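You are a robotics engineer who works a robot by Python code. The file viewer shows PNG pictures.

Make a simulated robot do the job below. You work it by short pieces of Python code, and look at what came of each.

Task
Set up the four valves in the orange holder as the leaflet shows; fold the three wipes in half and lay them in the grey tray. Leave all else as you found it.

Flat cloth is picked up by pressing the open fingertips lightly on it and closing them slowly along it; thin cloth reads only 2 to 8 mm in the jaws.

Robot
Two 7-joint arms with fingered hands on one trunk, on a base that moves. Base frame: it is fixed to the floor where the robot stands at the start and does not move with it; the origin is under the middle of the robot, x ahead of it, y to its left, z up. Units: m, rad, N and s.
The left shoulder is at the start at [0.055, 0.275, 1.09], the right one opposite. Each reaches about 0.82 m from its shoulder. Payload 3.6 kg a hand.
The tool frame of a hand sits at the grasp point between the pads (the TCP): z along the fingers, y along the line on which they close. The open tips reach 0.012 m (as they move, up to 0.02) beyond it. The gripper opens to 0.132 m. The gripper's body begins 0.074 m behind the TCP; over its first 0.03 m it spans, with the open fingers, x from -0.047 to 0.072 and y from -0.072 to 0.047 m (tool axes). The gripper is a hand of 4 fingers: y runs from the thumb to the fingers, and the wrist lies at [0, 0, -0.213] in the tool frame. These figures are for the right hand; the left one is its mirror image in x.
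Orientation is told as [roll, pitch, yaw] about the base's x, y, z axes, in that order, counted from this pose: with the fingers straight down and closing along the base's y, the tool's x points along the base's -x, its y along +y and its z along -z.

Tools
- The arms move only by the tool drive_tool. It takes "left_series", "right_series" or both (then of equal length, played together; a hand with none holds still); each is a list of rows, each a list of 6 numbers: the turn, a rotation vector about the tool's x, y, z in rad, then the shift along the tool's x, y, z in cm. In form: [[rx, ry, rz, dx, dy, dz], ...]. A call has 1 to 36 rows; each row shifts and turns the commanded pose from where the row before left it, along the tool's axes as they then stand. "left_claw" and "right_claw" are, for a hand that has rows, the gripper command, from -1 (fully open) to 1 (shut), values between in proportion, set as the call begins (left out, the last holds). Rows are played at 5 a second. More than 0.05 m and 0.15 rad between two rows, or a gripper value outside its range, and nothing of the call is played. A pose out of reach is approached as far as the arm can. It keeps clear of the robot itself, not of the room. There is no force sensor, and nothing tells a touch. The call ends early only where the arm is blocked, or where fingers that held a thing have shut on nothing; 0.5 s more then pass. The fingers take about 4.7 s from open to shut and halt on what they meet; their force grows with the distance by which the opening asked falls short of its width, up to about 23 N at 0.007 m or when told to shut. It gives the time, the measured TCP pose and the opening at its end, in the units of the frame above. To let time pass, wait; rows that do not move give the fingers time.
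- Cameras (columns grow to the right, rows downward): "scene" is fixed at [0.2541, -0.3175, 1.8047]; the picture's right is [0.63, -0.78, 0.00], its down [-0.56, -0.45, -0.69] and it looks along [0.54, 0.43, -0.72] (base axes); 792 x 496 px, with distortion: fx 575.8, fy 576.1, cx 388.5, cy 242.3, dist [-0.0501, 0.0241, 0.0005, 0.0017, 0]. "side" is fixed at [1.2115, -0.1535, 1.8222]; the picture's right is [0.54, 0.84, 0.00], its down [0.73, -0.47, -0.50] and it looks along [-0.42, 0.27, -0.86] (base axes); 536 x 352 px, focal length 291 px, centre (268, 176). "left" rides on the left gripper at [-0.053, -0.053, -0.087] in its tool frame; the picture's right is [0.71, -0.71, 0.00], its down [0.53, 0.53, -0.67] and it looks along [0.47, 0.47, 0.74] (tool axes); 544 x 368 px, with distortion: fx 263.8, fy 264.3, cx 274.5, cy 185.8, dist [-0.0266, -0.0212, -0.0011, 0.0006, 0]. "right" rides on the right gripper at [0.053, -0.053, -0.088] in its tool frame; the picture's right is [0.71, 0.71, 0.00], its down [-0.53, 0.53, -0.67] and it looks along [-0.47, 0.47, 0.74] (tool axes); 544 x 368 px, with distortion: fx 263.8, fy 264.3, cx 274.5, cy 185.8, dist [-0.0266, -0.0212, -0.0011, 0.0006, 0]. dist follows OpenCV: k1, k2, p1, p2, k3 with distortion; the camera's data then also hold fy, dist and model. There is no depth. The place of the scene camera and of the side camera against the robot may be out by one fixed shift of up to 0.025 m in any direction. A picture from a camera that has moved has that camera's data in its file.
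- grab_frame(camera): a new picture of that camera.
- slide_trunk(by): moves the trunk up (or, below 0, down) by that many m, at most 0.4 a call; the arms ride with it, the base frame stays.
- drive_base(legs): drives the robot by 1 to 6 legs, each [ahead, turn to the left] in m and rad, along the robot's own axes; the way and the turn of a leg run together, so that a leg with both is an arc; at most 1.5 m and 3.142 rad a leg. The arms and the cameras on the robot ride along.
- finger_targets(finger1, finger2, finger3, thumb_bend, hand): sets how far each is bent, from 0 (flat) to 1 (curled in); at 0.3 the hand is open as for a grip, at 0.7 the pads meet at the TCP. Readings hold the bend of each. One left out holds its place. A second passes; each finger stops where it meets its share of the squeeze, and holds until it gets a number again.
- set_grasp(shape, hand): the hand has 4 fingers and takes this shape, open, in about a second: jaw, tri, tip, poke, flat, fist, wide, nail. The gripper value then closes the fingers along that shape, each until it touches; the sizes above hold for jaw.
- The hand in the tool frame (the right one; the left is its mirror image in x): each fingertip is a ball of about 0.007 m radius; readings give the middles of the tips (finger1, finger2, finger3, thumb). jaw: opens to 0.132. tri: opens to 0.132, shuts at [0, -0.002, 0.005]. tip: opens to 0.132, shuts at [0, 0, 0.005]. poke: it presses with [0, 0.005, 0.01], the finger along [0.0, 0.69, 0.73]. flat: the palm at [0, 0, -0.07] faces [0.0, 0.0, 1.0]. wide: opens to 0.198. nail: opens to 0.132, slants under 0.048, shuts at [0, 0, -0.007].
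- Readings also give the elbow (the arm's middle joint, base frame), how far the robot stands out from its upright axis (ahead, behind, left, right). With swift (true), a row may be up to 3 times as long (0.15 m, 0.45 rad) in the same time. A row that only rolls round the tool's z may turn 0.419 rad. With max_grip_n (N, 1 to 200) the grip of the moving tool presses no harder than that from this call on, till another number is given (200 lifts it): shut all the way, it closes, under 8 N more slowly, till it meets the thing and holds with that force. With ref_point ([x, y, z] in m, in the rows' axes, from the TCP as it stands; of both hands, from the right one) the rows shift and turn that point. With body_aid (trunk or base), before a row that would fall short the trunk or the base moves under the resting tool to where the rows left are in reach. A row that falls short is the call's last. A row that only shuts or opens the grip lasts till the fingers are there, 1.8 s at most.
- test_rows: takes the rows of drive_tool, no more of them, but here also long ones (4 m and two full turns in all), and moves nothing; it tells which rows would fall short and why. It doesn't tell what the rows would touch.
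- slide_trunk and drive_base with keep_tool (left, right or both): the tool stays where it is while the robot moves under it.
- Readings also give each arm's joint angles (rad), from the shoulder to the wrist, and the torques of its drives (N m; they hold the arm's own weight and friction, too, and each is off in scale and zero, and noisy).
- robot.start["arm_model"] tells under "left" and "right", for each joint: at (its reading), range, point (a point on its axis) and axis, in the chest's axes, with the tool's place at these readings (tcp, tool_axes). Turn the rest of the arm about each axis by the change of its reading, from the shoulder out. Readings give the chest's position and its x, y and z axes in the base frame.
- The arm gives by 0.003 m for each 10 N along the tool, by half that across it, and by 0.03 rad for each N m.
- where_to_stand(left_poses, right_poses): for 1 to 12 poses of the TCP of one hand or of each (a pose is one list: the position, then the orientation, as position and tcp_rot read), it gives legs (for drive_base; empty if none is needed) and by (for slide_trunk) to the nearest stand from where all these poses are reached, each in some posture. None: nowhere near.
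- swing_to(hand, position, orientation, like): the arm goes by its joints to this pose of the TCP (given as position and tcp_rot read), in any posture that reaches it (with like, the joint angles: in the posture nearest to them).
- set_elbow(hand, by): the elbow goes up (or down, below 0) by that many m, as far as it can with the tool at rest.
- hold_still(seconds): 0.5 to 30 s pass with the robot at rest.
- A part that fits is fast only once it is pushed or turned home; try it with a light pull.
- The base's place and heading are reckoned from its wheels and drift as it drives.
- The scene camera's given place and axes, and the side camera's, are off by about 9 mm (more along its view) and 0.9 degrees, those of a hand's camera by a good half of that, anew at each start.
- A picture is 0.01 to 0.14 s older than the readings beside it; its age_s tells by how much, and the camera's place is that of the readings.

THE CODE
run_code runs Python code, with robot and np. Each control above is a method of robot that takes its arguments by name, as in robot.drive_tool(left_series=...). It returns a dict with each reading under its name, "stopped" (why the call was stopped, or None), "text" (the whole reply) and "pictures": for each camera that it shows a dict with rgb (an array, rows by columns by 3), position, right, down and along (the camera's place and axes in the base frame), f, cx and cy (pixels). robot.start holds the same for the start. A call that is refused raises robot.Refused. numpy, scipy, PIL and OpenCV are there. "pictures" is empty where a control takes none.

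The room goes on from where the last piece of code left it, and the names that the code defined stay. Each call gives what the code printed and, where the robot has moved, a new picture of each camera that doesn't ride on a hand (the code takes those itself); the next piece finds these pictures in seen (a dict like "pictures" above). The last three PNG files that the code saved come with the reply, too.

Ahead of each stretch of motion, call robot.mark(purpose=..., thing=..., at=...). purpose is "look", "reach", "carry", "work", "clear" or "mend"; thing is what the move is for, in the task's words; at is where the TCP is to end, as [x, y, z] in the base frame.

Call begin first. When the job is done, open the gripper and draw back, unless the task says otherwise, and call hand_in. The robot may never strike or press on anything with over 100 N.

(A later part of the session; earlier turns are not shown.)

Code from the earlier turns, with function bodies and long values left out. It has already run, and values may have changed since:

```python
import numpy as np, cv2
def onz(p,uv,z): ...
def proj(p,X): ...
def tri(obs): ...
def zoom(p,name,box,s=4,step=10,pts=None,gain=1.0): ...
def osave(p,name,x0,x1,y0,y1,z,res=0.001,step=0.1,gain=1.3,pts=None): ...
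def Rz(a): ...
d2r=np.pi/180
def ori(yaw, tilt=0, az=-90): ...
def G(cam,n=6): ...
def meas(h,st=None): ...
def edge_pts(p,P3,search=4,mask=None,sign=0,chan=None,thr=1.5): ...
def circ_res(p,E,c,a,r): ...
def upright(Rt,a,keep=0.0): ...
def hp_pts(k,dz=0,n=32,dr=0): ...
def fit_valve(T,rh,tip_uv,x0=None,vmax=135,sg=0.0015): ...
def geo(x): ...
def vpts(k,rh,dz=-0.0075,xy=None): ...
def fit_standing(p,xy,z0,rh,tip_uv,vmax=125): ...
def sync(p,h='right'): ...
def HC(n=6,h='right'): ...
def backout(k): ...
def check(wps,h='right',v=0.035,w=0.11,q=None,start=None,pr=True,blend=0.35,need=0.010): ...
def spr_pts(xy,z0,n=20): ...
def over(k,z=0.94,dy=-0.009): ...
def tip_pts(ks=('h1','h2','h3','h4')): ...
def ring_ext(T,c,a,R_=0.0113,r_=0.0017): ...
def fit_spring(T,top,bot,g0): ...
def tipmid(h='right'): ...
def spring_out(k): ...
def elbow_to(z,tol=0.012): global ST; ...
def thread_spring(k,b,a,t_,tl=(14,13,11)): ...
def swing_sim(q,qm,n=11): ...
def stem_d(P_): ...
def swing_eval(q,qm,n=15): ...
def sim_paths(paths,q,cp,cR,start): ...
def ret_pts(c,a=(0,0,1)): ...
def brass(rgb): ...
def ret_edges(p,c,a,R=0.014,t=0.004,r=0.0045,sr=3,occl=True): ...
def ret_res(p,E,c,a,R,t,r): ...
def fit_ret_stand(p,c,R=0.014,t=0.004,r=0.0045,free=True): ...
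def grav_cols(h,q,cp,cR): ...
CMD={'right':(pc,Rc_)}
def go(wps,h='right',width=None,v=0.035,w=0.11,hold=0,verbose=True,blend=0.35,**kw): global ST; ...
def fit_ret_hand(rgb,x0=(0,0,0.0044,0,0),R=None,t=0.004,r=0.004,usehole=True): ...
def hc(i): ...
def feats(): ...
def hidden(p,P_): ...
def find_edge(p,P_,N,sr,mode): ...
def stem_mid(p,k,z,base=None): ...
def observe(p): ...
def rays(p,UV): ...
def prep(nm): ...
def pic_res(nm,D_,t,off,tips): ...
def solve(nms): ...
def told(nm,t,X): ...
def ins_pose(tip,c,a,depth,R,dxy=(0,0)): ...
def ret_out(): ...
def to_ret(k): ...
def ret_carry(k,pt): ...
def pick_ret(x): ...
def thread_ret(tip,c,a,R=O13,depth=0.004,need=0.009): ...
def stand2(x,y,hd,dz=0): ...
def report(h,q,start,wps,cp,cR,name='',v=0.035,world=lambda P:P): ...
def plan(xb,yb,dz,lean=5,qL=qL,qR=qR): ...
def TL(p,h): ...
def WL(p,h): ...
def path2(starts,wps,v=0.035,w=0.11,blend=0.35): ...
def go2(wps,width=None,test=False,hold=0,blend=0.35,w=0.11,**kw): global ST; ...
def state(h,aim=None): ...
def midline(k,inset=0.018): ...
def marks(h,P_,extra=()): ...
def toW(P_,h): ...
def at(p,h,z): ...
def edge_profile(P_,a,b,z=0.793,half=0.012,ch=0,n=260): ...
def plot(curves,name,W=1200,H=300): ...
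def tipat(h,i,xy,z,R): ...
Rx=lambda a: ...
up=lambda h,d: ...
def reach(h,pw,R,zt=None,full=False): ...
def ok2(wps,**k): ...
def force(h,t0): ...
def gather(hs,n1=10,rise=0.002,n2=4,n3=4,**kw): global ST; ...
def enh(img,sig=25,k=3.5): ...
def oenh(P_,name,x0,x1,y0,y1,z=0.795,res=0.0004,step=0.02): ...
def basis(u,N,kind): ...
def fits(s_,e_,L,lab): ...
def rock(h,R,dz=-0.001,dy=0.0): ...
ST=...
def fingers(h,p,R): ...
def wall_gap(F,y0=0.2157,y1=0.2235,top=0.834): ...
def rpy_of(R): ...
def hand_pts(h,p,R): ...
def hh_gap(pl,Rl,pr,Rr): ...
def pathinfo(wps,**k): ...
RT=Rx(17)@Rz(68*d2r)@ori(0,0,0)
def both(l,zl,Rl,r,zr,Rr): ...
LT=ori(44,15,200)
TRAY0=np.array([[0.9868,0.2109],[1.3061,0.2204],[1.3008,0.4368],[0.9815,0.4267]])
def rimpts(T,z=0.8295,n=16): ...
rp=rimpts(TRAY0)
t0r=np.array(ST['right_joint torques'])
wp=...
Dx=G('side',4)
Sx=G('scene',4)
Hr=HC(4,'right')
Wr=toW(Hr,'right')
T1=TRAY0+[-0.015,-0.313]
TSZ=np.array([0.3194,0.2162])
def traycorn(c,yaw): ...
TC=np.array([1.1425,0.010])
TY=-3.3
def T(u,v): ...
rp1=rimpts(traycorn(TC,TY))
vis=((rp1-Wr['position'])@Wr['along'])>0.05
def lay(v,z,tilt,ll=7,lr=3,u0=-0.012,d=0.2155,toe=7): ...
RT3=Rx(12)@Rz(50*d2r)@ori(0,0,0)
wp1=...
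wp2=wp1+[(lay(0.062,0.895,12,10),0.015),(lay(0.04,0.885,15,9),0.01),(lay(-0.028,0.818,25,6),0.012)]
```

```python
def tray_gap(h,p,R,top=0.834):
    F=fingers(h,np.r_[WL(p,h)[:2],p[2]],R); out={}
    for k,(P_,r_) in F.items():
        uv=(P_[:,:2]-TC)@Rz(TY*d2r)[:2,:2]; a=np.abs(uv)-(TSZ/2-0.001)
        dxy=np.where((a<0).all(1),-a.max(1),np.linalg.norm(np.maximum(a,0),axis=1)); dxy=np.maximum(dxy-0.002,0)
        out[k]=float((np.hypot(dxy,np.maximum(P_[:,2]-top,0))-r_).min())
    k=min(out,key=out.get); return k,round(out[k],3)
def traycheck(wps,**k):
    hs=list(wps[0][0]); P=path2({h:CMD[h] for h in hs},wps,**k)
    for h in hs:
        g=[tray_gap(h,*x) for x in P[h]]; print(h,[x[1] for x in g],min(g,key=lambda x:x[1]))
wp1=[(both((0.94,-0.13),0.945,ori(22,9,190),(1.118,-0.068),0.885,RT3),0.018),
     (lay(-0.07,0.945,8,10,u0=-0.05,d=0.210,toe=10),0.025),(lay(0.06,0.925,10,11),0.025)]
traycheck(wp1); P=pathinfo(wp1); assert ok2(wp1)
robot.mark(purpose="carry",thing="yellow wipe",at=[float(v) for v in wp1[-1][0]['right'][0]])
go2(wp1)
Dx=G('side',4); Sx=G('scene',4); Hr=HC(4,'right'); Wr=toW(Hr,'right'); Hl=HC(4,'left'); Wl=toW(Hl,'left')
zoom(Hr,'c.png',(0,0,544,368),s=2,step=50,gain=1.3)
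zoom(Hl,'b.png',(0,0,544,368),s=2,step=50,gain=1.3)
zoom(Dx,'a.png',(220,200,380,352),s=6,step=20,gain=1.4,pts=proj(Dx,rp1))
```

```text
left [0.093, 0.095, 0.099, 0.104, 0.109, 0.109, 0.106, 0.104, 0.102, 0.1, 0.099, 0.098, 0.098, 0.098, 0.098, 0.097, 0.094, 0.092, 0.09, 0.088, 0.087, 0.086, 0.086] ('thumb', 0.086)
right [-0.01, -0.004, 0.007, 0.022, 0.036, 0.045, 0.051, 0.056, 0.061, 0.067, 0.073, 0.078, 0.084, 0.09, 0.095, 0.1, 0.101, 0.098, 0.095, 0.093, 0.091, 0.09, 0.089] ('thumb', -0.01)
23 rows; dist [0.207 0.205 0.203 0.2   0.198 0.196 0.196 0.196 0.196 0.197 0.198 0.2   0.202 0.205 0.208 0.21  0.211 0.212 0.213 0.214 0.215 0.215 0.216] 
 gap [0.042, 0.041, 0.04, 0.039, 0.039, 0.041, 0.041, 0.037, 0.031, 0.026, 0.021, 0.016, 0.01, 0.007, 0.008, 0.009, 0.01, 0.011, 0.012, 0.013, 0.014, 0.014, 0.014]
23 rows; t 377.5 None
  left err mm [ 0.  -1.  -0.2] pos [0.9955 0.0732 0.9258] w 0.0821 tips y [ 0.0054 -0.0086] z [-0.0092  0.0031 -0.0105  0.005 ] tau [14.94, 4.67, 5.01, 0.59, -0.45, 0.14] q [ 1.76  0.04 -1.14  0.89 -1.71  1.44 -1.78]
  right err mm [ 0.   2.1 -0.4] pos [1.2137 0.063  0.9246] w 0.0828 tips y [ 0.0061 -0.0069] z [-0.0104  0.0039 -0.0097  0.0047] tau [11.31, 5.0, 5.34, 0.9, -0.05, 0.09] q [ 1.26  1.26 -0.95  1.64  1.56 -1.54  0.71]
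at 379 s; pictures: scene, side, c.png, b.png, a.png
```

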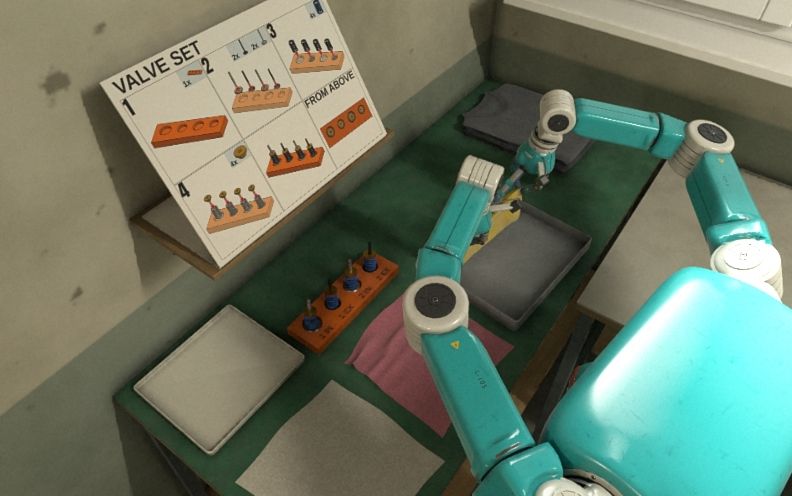

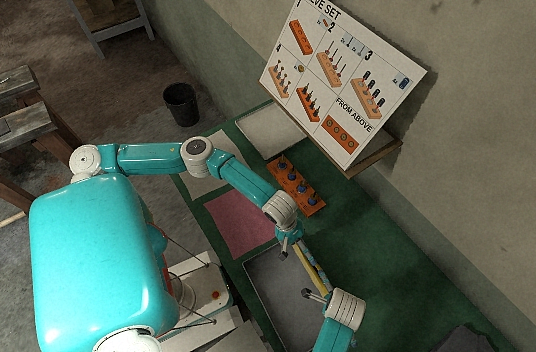

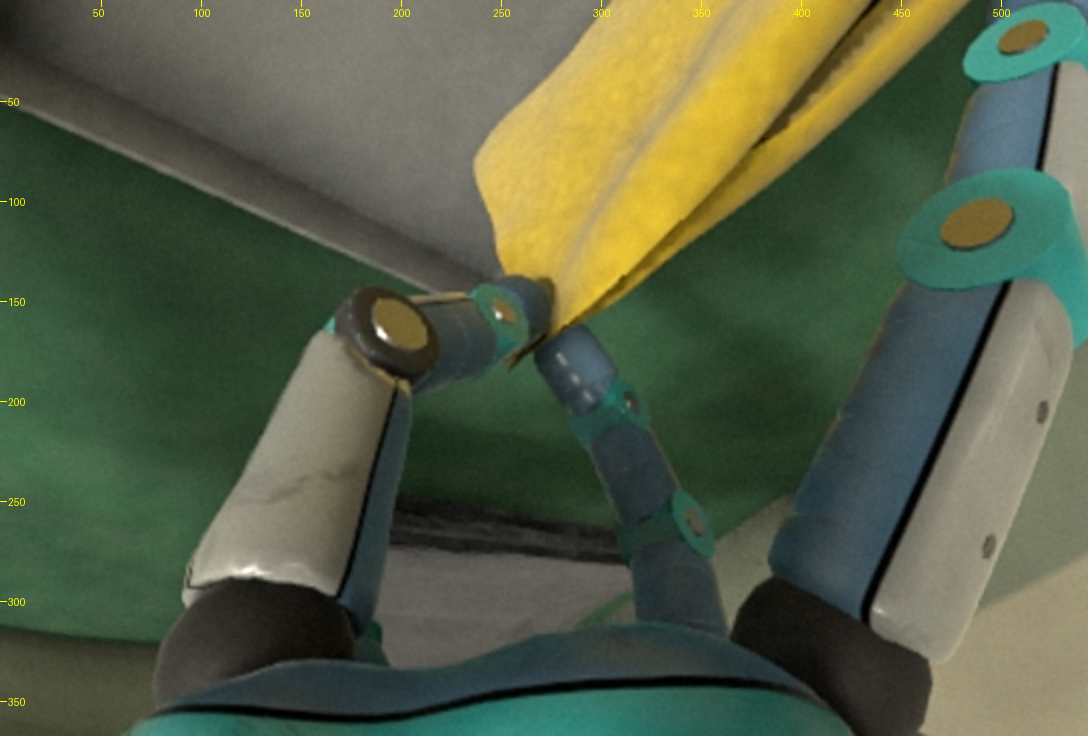

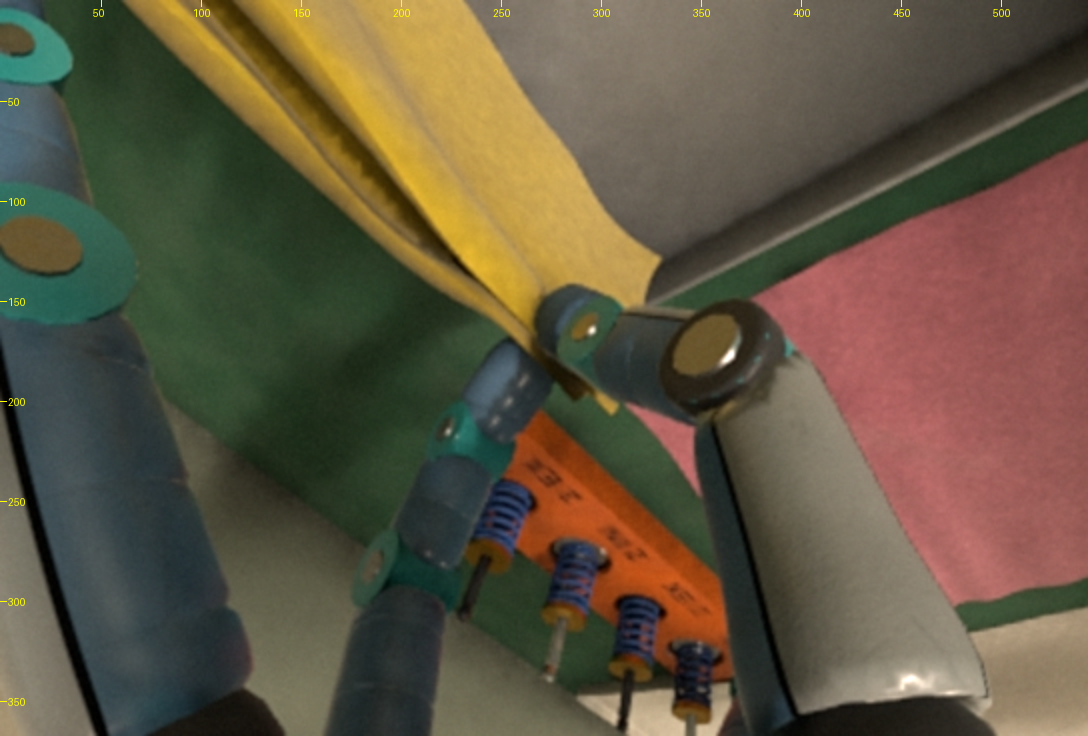

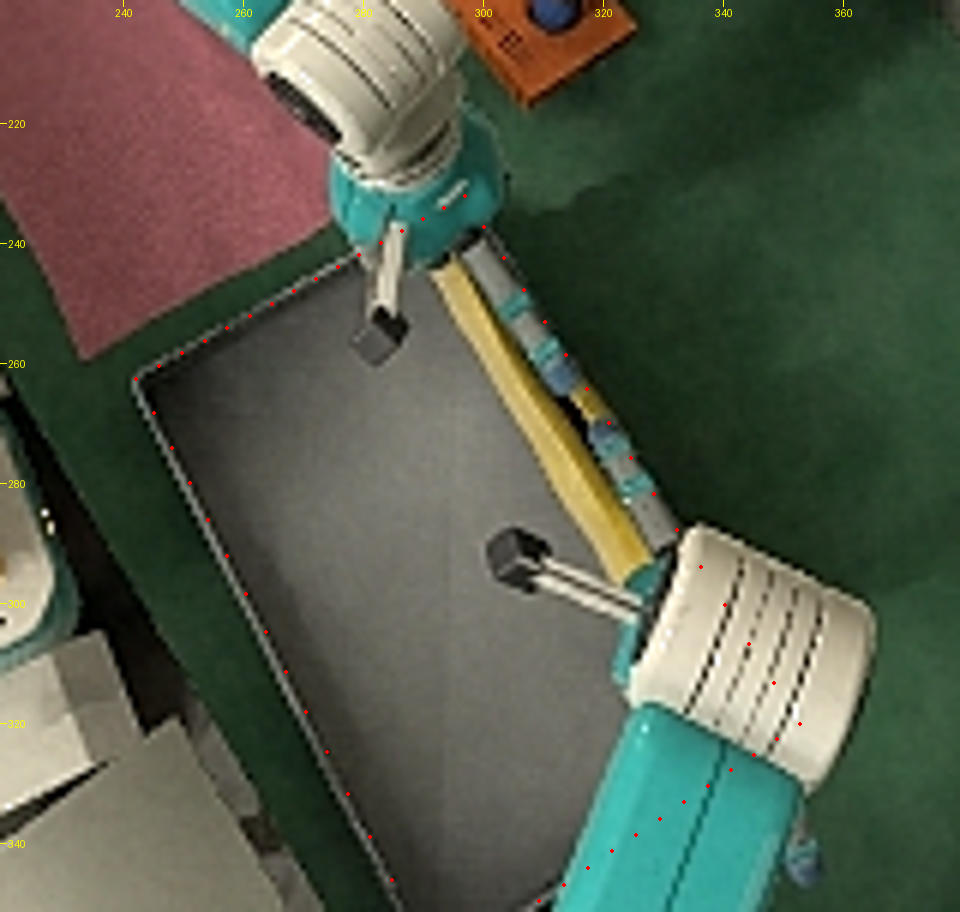

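```python
zoom(Sx,'a.png',(450,160,560,280),s=9,step=10,gain=1.3)
for nm,W_,px in (('R',Wr,(237,81)),('L',Wl,(330,128))):
    for z in (0.80,0.81,0.82,0.83,0.84):
        print(nm,z,np.round(onz(W_,px,z),4))
print(WL(meas('left')[0],'left'),WL(meas('right')[0],'right'))
zoom(Hl,'b.png',(180,90,360,230),s=6,step=10,gain=1.4,pts=marks('left',Hl))
zoom(Hr,'c.png',(210,60,390,200),s=6,step=10,gain=1.4,pts=marks('right',Hr))
```

```text
R 0.8 [1.2577 0.068  0.8   ]
R 0.81 [1.2541 0.0652 0.81  ]
R 0.82 [1.2506 0.0624 0.82  ]
R 0.83 [1.247  0.0597 0.83  ]
R 0.84 [1.2435 0.0569 0.84  ]
L 0.8 [0.9881 0.088  0.8   ]
L 0.81 [0.9915 0.0845 0.81  ]
L 0.82 [0.995  0.0809 0.82  ]
L 0.83 [0.9985 0.0773 0.83  ]
L 0.84 [1.0019 0.0738 0.84  ]
[1.0263 0.0758 0.9242] [1.2416 0.0663 0.9255]
at 379 s; pictures: a.png, b.png, c.png
```

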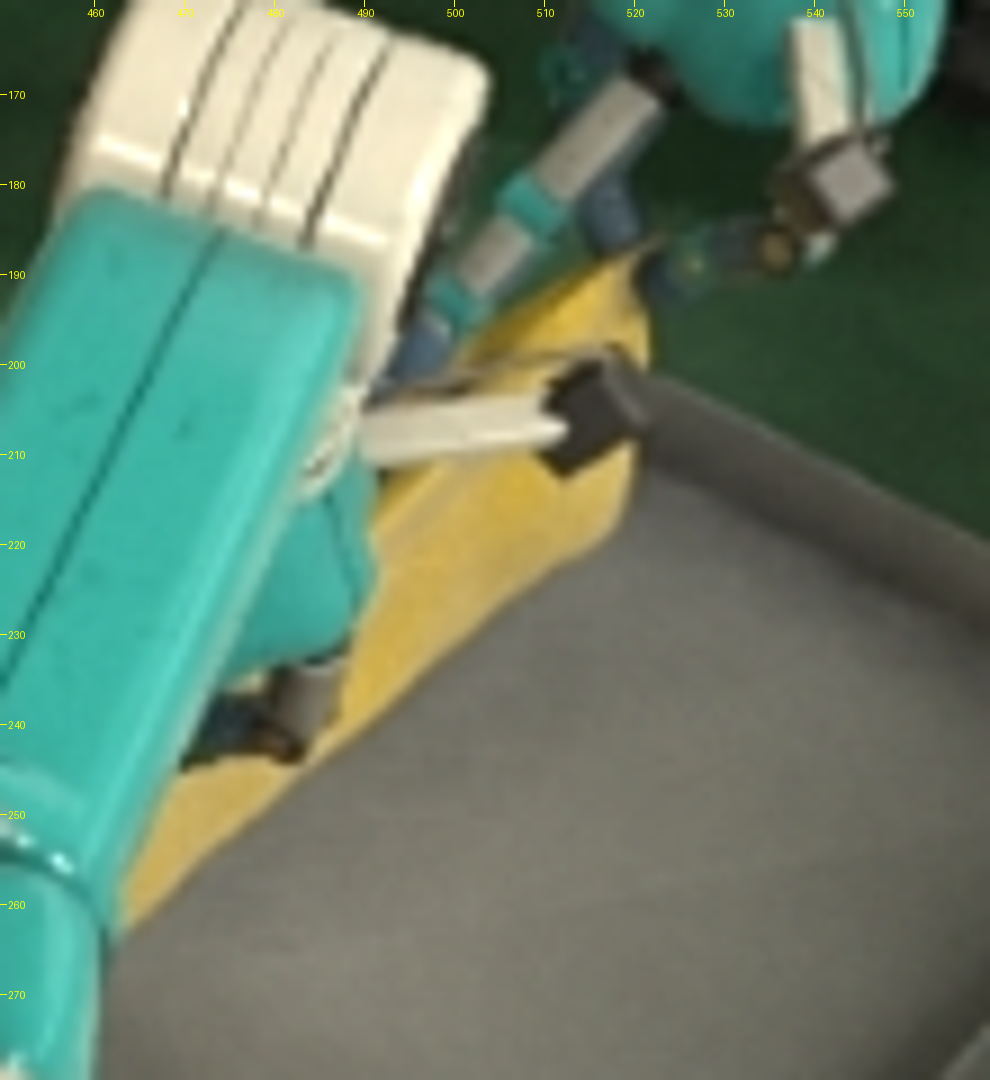

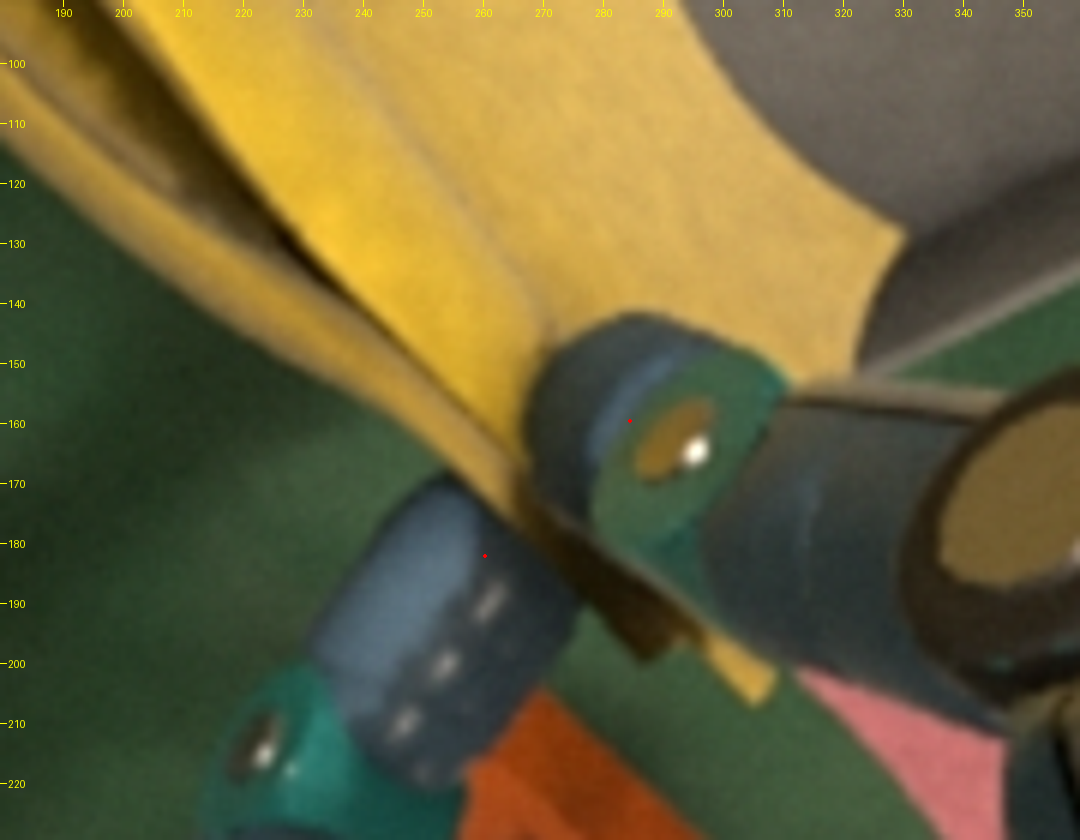

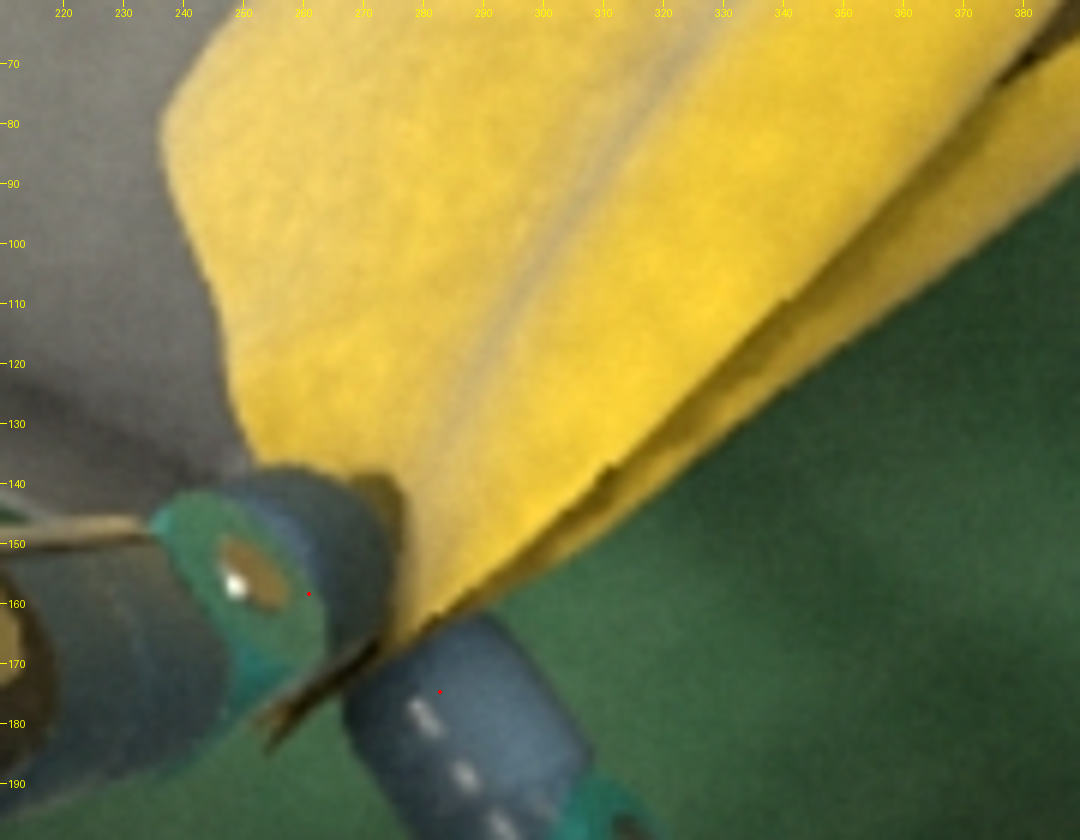

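```python
print(tri([(Sx,(518,219)),(Wr,(237,81))]))
wp=[(lay(0.086,0.912,13,11,u0=-0.008),0.014),(lay(0.068,0.894,15,10,u0=-0.008),0.01),(lay(-0.026,0.819,24,5,u0=-0.008,toe=8),0.012)]
traycheck(wp,blend=0.25); P=pathinfo(wp,blend=0.25); assert ok2(wp,blend=0.25)
for h in ('left','right'):
    p,R=wp[-1][0][h]; print(h,np.round((p+np.array(ST[h+'_fingertips'])@R.T)[:,2],3))
robot.mark(purpose="carry",thing="yellow wipe",at=[float(v) for v in wp[-1][0]['right'][0]])
go2(wp,blend=0.25)
def look():
    global Dx,Sx,Hr,Wr,Hl,Wl
    Dx=G('side',4); Sx=G('scene',4); Hr=HC(4,'right'); Wr=toW(Hr,'right'); Hl=HC(4,'left'); Wl=toW(Hl,'left')
look()
zoom(Hr,'c.png',(0,0,544,368),s=2,step=50,gain=1.3)
zoom(Hl,'b.png',(0,0,544,368),s=2,step=50,gain=1.3)
osave(Dx,'a.png',0.9,1.4,-0.2,0.2,0.80,res=0.0005,step=0.1)
```

```text
(array([1.2502, 0.0608, 0.8212]), [0.0012, 0.0012])
left [0.086, 0.081, 0.072, 0.066, 0.062, 0.059, 0.054, 0.049, 0.044, 0.04, 0.037, 0.035, 0.033, 0.031, 0.028, 0.019, 0.017] ('thumb', 0.017)
right [0.087, 0.079, 0.07, 0.064, 0.06, 0.057, 0.055, 0.049, 0.043, 0.038, 0.033, 0.03, 0.028, 0.026, 0.021, 0.017, 0.017] ('outer', 0.017)
17 rows; dist [0.216 0.216 0.216 0.216 0.216 0.216 0.216 0.216 0.216 0.216 0.216 0.216 0.216 0.216 0.216 0.216 0.216] 
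 gap [0.014, 0.014, 0.014, 0.014, 0.014, 0.013, 0.013, 0.013, 0.013, 0.012, 0.012, 0.012, 0.011, 0.011, 0.011, 0.011, 0.011]
left hand would fall short: row 3 (row 3: the arm would meet the robot's body; short by 0.009 m and 0.017 rad; another posture of the arm reaches the last pose; with body_aid the robot looks for a place from which the rows are in reach)
left fingertips at the last pose, as now bent (base frame): [[1.089, -0.013, 0.841], [0.995, -0.006, 0.819], [0.897, -0.021, 0.816], [0.997, -0.018, 0.812]]
right fingertips at the last pose, as now bent (base frame): [[1.12, -0.012, 0.838], [1.214, -0.016, 0.818], [1.308, -0.043, 0.818], [1.212, -0.028, 0.811]]
Traceback (most recent call last):
  File "code186", line 3, in <module>
    traycheck(wp,blend=0.25); P=pathinfo(wp,blend=0.25); assert ok2(wp,blend=0.25)
                                                                ~~~^^^^^^^^^^^^^^^
AssertionError
at 379 s; pictures: scene, side
```

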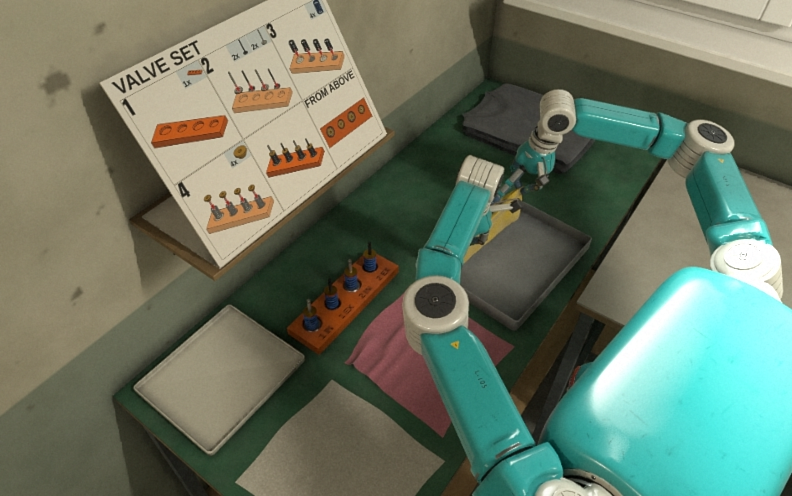

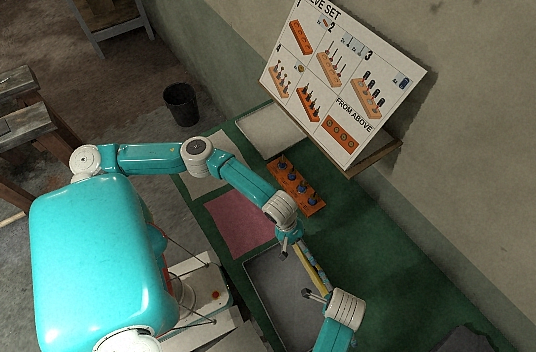

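```python
def look():
    global Dx,Sx,Hr,Wr,Hl,Wl
    Dx=G('side',4); Sx=G('scene',4); Hr=HC(4,'right'); Wr=toW(Hr,'right'); Hl=HC(4,'left'); Wl=toW(Hl,'left')
for u0,l1,t1 in ((0.004,15,17),(0.004,17,19),(0.002,19,20),(-0.002,17,19)):
    wp=[(lay(0.084,0.912,t1,l1,u0=u0),0.014),(lay(0.066,0.894,t1+1,l1-1,u0=u0),0.01),(lay(-0.026,0.820,24,7,u0=u0,toe=8),0.012)]
    good=ok2(wp,blend=0.25); print(u0,l1,t1,good)
    if good: break
traycheck(wp,blend=0.25); P=pathinfo(wp,blend=0.25)
for h in ('left','right'):
    p,R=wp[-1][0][h]; print(h,np.round((p+np.array(ST[h+'_fingertips'])@R.T)[:,2],3))
```

```text
0.004 15 17 True
left [0.086, 0.081, 0.07, 0.062, 0.057, 0.052, 0.047, 0.043, 0.04, 0.037, 0.034, 0.033, 0.032, 0.03, 0.026, 0.019, 0.017] ('thumb', 0.017)
right [0.087, 0.08, 0.072, 0.066, 0.062, 0.058, 0.057, 0.052, 0.047, 0.044, 0.041, 0.038, 0.037, 0.035, 0.028, 0.019, 0.017] ('thumb', 0.017)
17 rows; dist [0.216 0.216 0.216 0.216 0.216 0.216 0.216 0.216 0.216 0.216 0.216 0.216 0.216 0.216 0.216 0.216 0.216] 
 gap [0.014, 0.015, 0.017, 0.017, 0.017, 0.017, 0.016, 0.016, 0.015, 0.015, 0.014, 0.014, 0.013, 0.013, 0.012, 0.012, 0.012]
left [0.845 0.82  0.814 0.813]
right [0.84  0.819 0.819 0.813]
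at 379 s; pictures: scene, side
```

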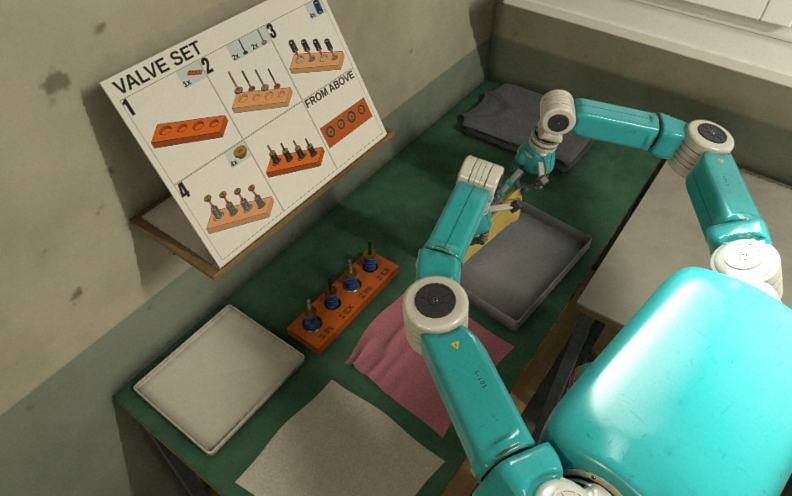

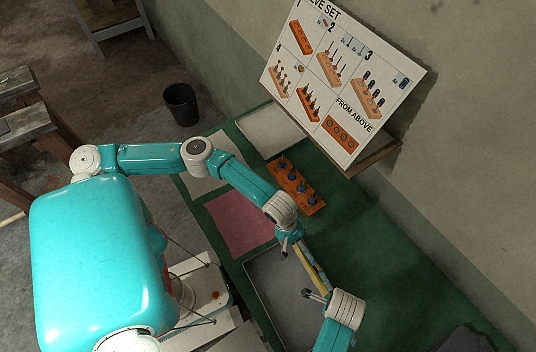

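```python
robot.mark(purpose="carry",thing="yellow wipe",at=[float(v) for v in wp[-1][0]['right'][0]])
go2(wp,blend=0.25)
look()
zoom(Hr,'c.png',(0,0,544,368),s=2,step=50,gain=1.3)
zoom(Hl,'b.png',(0,0,544,368),s=2,step=50,gain=1.3)
osave(Dx,'a.png',0.9,1.4,-0.2,0.2,0.80,res=0.0005,step=0.1)
```

```text
17 rows; t 382.5 None
  left err mm [ 0.4 -1.5 -0.3] pos [ 1.0075 -0.014   0.8207] w 0.0821 tips y [ 0.0054 -0.0086] z [-0.0092  0.0031 -0.0105  0.005 ] tau [12.74, 2.54, 6.18, 0.69, -0.63, 0.39] q [ 1.64 -0.03 -1.39  1.32 -2.08  1.4  -1.24]
  right err mm [ 0.1  1.6 -0.9] pos [ 1.2255 -0.0242  0.8191] w 0.0828 tips y [ 0.0061 -0.0069] z [-0.0104  0.0039 -0.0097  0.0047] tau [7.1, 8.05, 4.37, 0.76, 0.03, 0.05] q [ 0.8   1.56 -0.94  2.15  1.21 -1.    0.98]
at 382 s; pictures: scene, side, c.png, b.png, a.png
```

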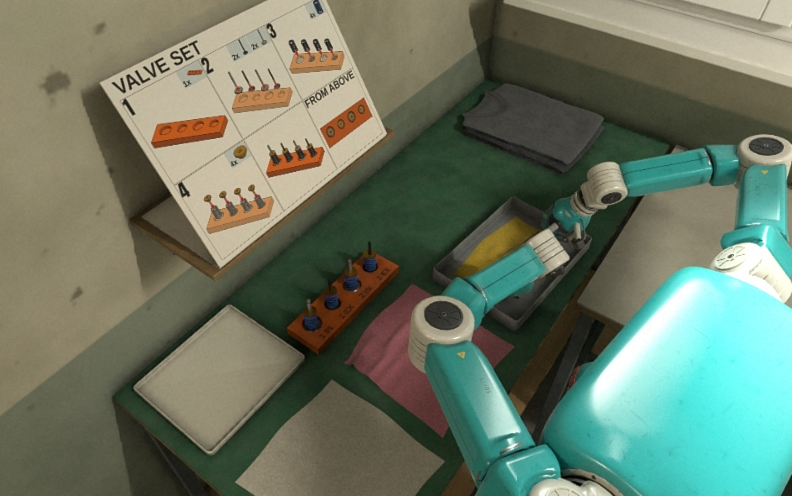

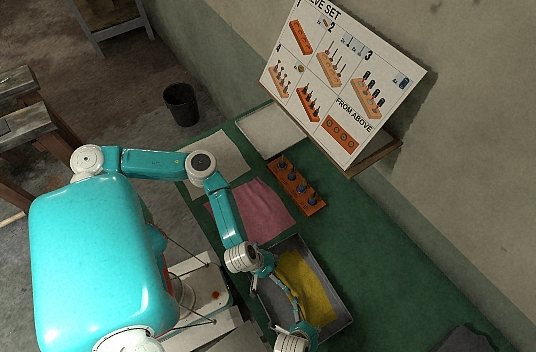

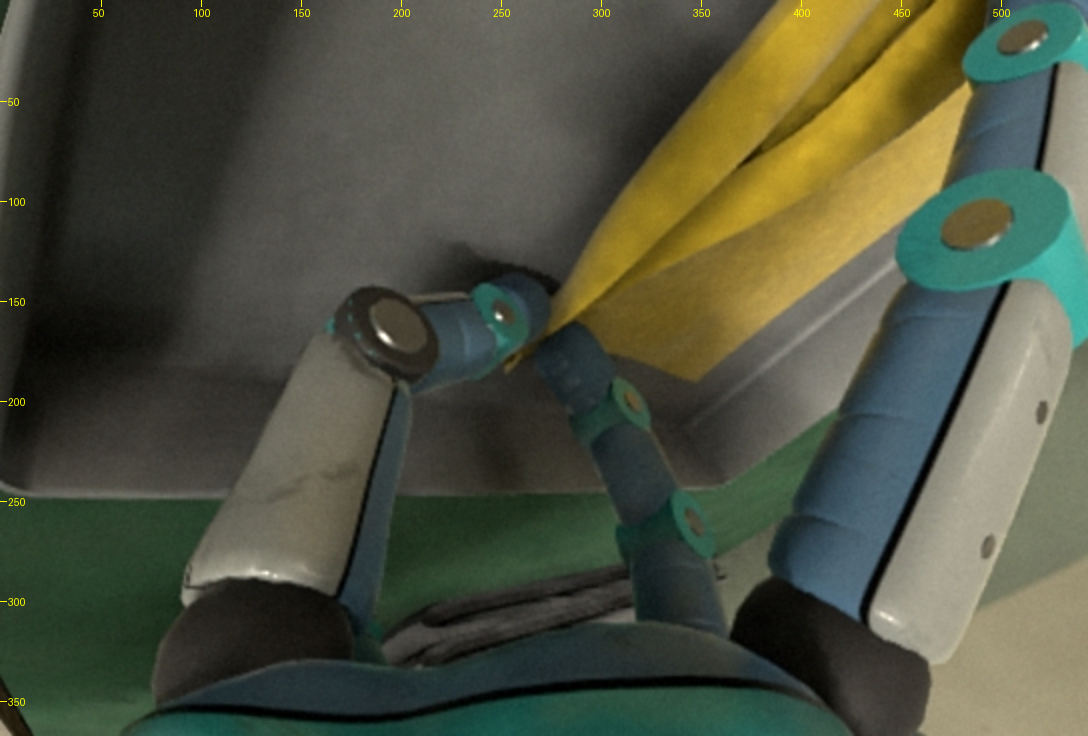

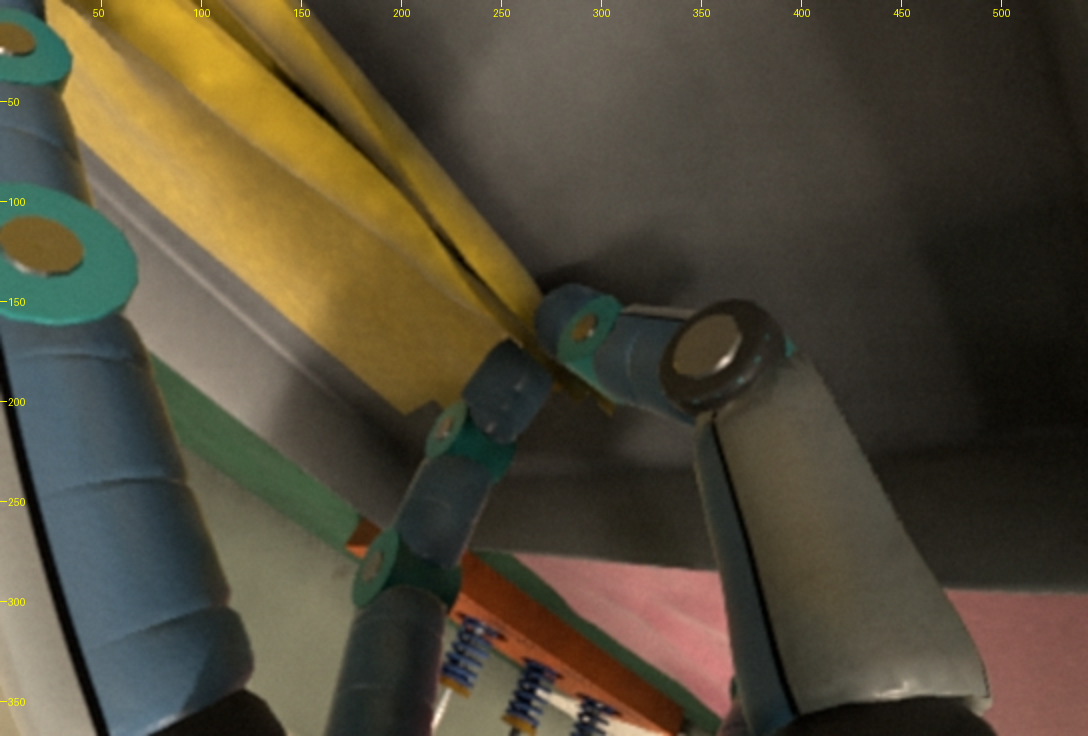

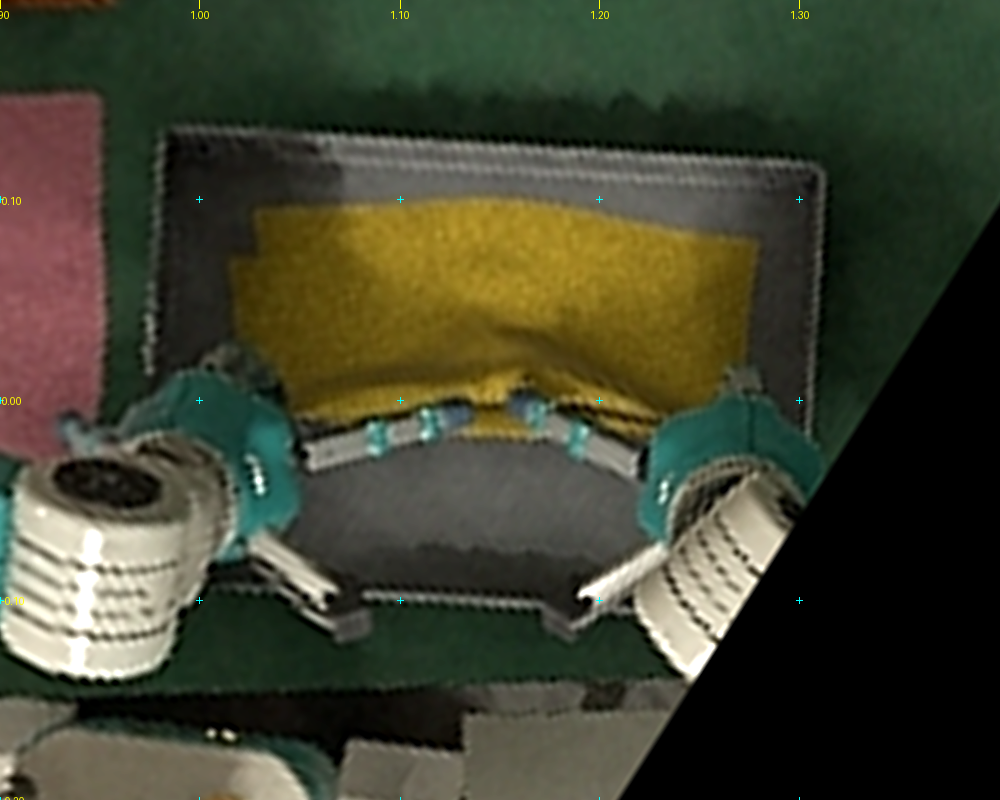

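```python
wp=[(lay(-0.028,0.820,22,6.5,u0=0.004,toe=8),0.004)]
assert ok2(wp)
robot.mark(purpose="clear",thing="yellow wipe",at=[float(v) for v in wp[-1][0]['right'][0]])
go2(wp,width=0.03,hold=4,blend=0.2)
look()
zoom(Hr,'c.png',(0,0,544,368),s=2,step=50,gain=1.3)
zoom(Hl,'b.png',(0,0,544,368),s=2,step=50,gain=1.3)
osave(Dx,'a.png',0.9,1.4,-0.2,0.2,0.80,res=0.0005,step=0.1)
```

```text
2 rows; t 384.1 None
  left err mm [ 0.  -1.6  1. ] pos [ 1.007  -0.0161  0.822 ] w 0.0288 tips y [ 0.0222 -0.021 ] z [-0.0092  0.0046 -0.0091  0.006 ] tau [13.28, 3.43, 5.24, 0.5, -0.39, 0.29] q [ 1.64 -0.04 -1.38  1.29 -2.04  1.41 -1.27]
  right err mm [0.  1.7 1.3] pos [ 1.2253 -0.0261  0.8213] w 0.0299 tips y [ 0.0224 -0.021 ] z [-0.0104  0.0053 -0.0097  0.0051] tau [6.25, 6.21, 3.58, 0.4, -0.07, 0.11] q [ 0.82  1.56 -0.94  2.14  1.25 -1.04  0.97]
at 384 s; pictures: scene, side, c.png, b.png, a.png
```

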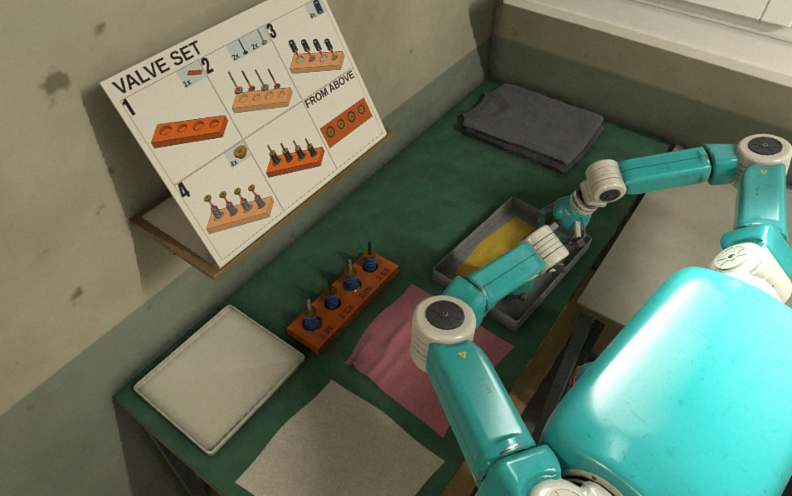

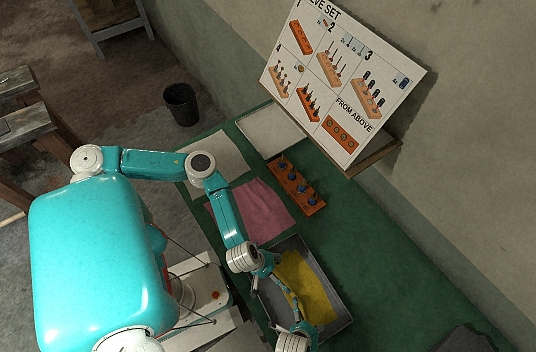

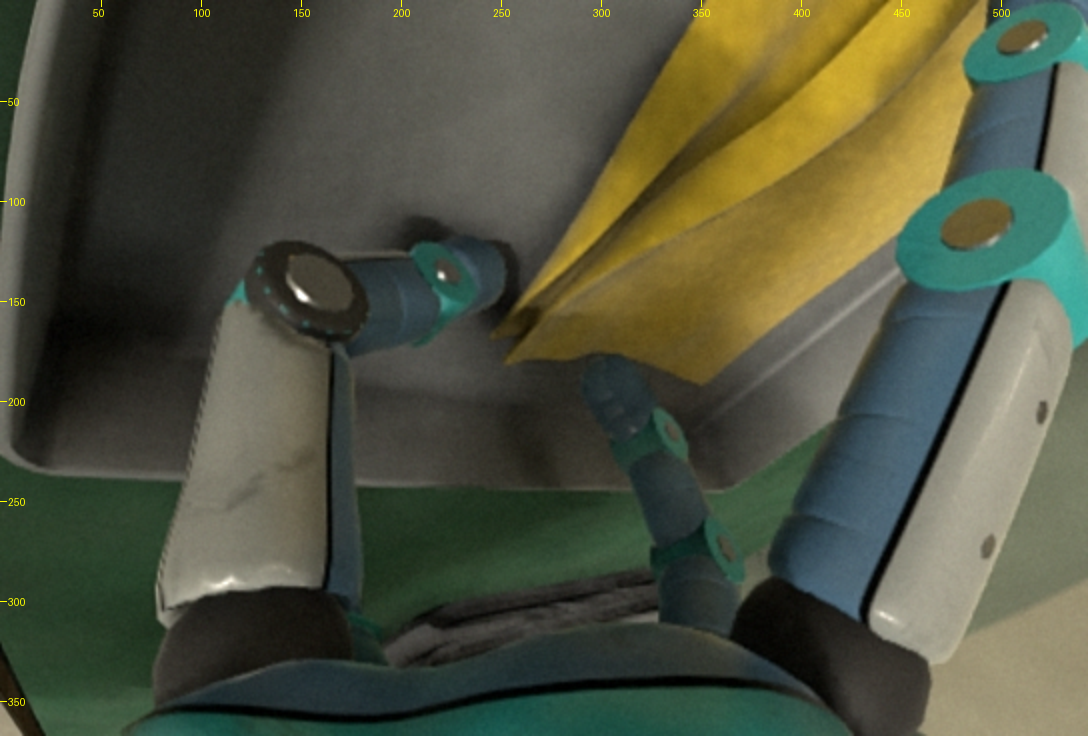

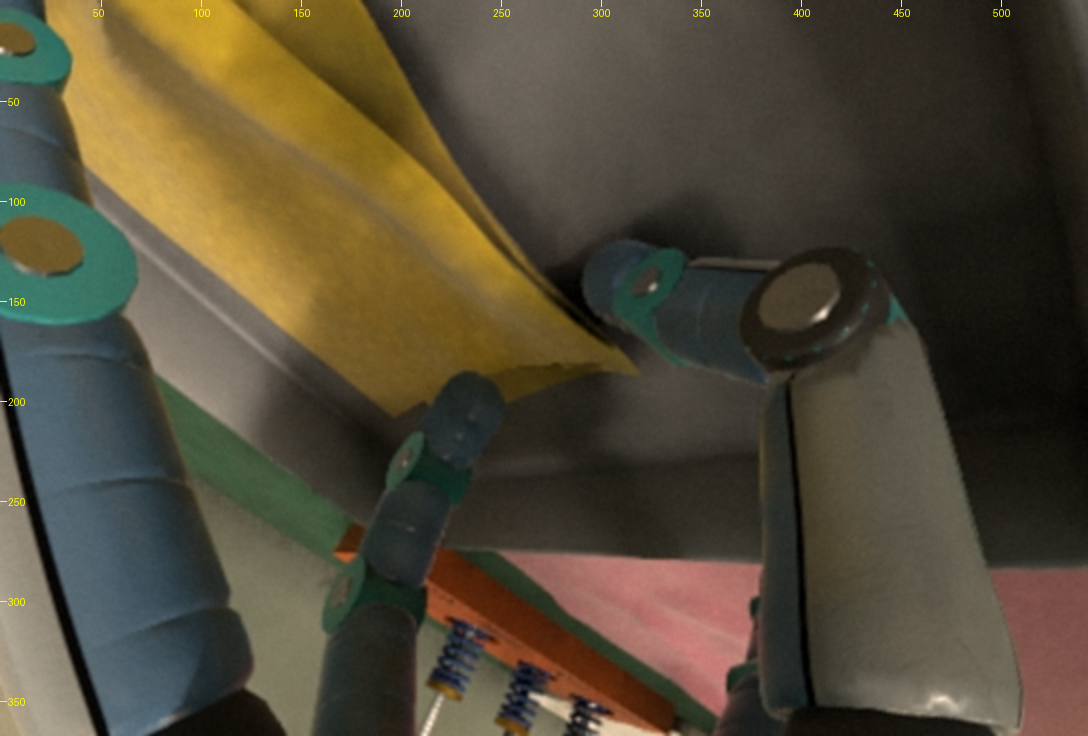

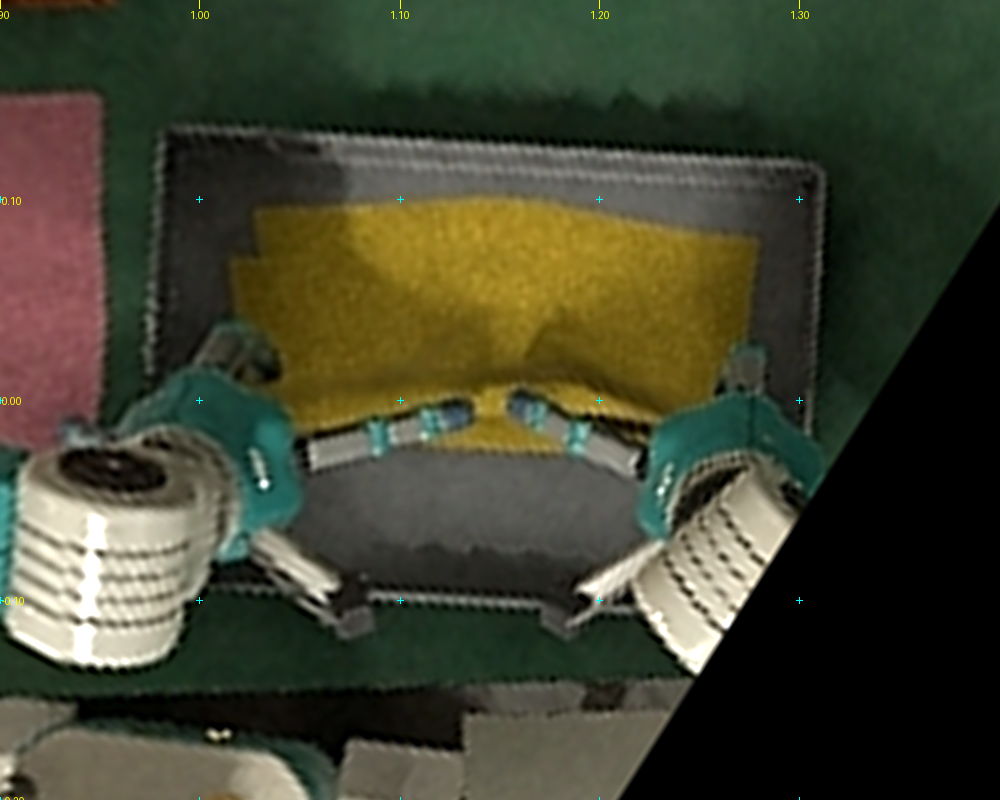

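```python
wp=[(lay(-0.034,0.862,16,6.5,u0=0.004,toe=8),0.015),
    (both((0.90,0.0),0.90,Rx(5)@ori(7,5,180),(1.19,-0.02),0.885,Rx(12)@ori(-8,2,0)),0.035),
    (both((0.725,0.06),0.865,Rx(-4)@ori(7,4,180),(1.165,-0.005),0.875,Rx(12)@ori(-5,0,0)),0.035)]
traycheck(wp); P=pathinfo(wp); assert ok2(wp)
robot.mark(purpose="clear",thing="yellow wipe",at=[float(v) for v in wp[-1][0]['right'][0]])
go2(wp)
look()
zoom(Hr,'c.png',(0,0,544,368),s=2,step=50,gain=1.3)
zoom(Sx,'b.png',(420,180,610,340),s=6,step=20,gain=1.4)
osave(Dx,'a.png',0.9,1.4,-0.2,0.2,0.80,res=0.0005,step=0.1)
```

```text
left [0.011, 0.013, 0.022, 0.032, 0.036, 0.025, 0.037, 0.063, 0.072, 0.072, 0.082, 0.1, 0.125, 0.148, 0.162, 0.164] ('thumb', 0.011)
right [0.011, 0.013, 0.021, 0.031, 0.038, 0.038, 0.037, 0.041, 0.046, 0.048, 0.048, 0.049, 0.051, 0.052, 0.053, 0.053] ('thumb', 0.011)
16 rows; dist [0.216 0.216 0.216 0.217 0.226 0.241 0.259 0.277 0.298 0.323 0.351 0.378 0.405 0.43  0.443 0.445] 
 gap [0.012, 0.012, 0.012, 0.013, 0.022, 0.038, 0.055, 0.074, 0.095, 0.12, 0.148, 0.176, 0.204, 0.229, 0.242, 0.244]
16 rows; t 387.8 None
  left err mm [-0.1 -0.5 -0.1] pos [0.6941 0.0546 0.8649] w 0.0308 tips y [ 0.0222 -0.0219] z [-0.0092  0.0046 -0.0091  0.0049] tau [14.57, 4.38, 6.42, 1.17, -0.09, 0.32] q [ 1.34  0.84 -1.09  1.75 -1.56  1.61 -1.74]
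  right err mm [ 0.   2.1 -0.8] pos [ 1.1377 -0.007   0.8742] w 0.0306 tips y [ 0.0224 -0.0221] z [-0.0104  0.0053 -0.0097  0.006 ] tau [9.57, 5.41, 4.67, 0.66, -0.09, 0.07] q [ 1.15  1.27 -0.98  2.08  1.41 -1.48  1.03]
at 388 s; pictures: scene, side, c.png, b.png, a.png
```

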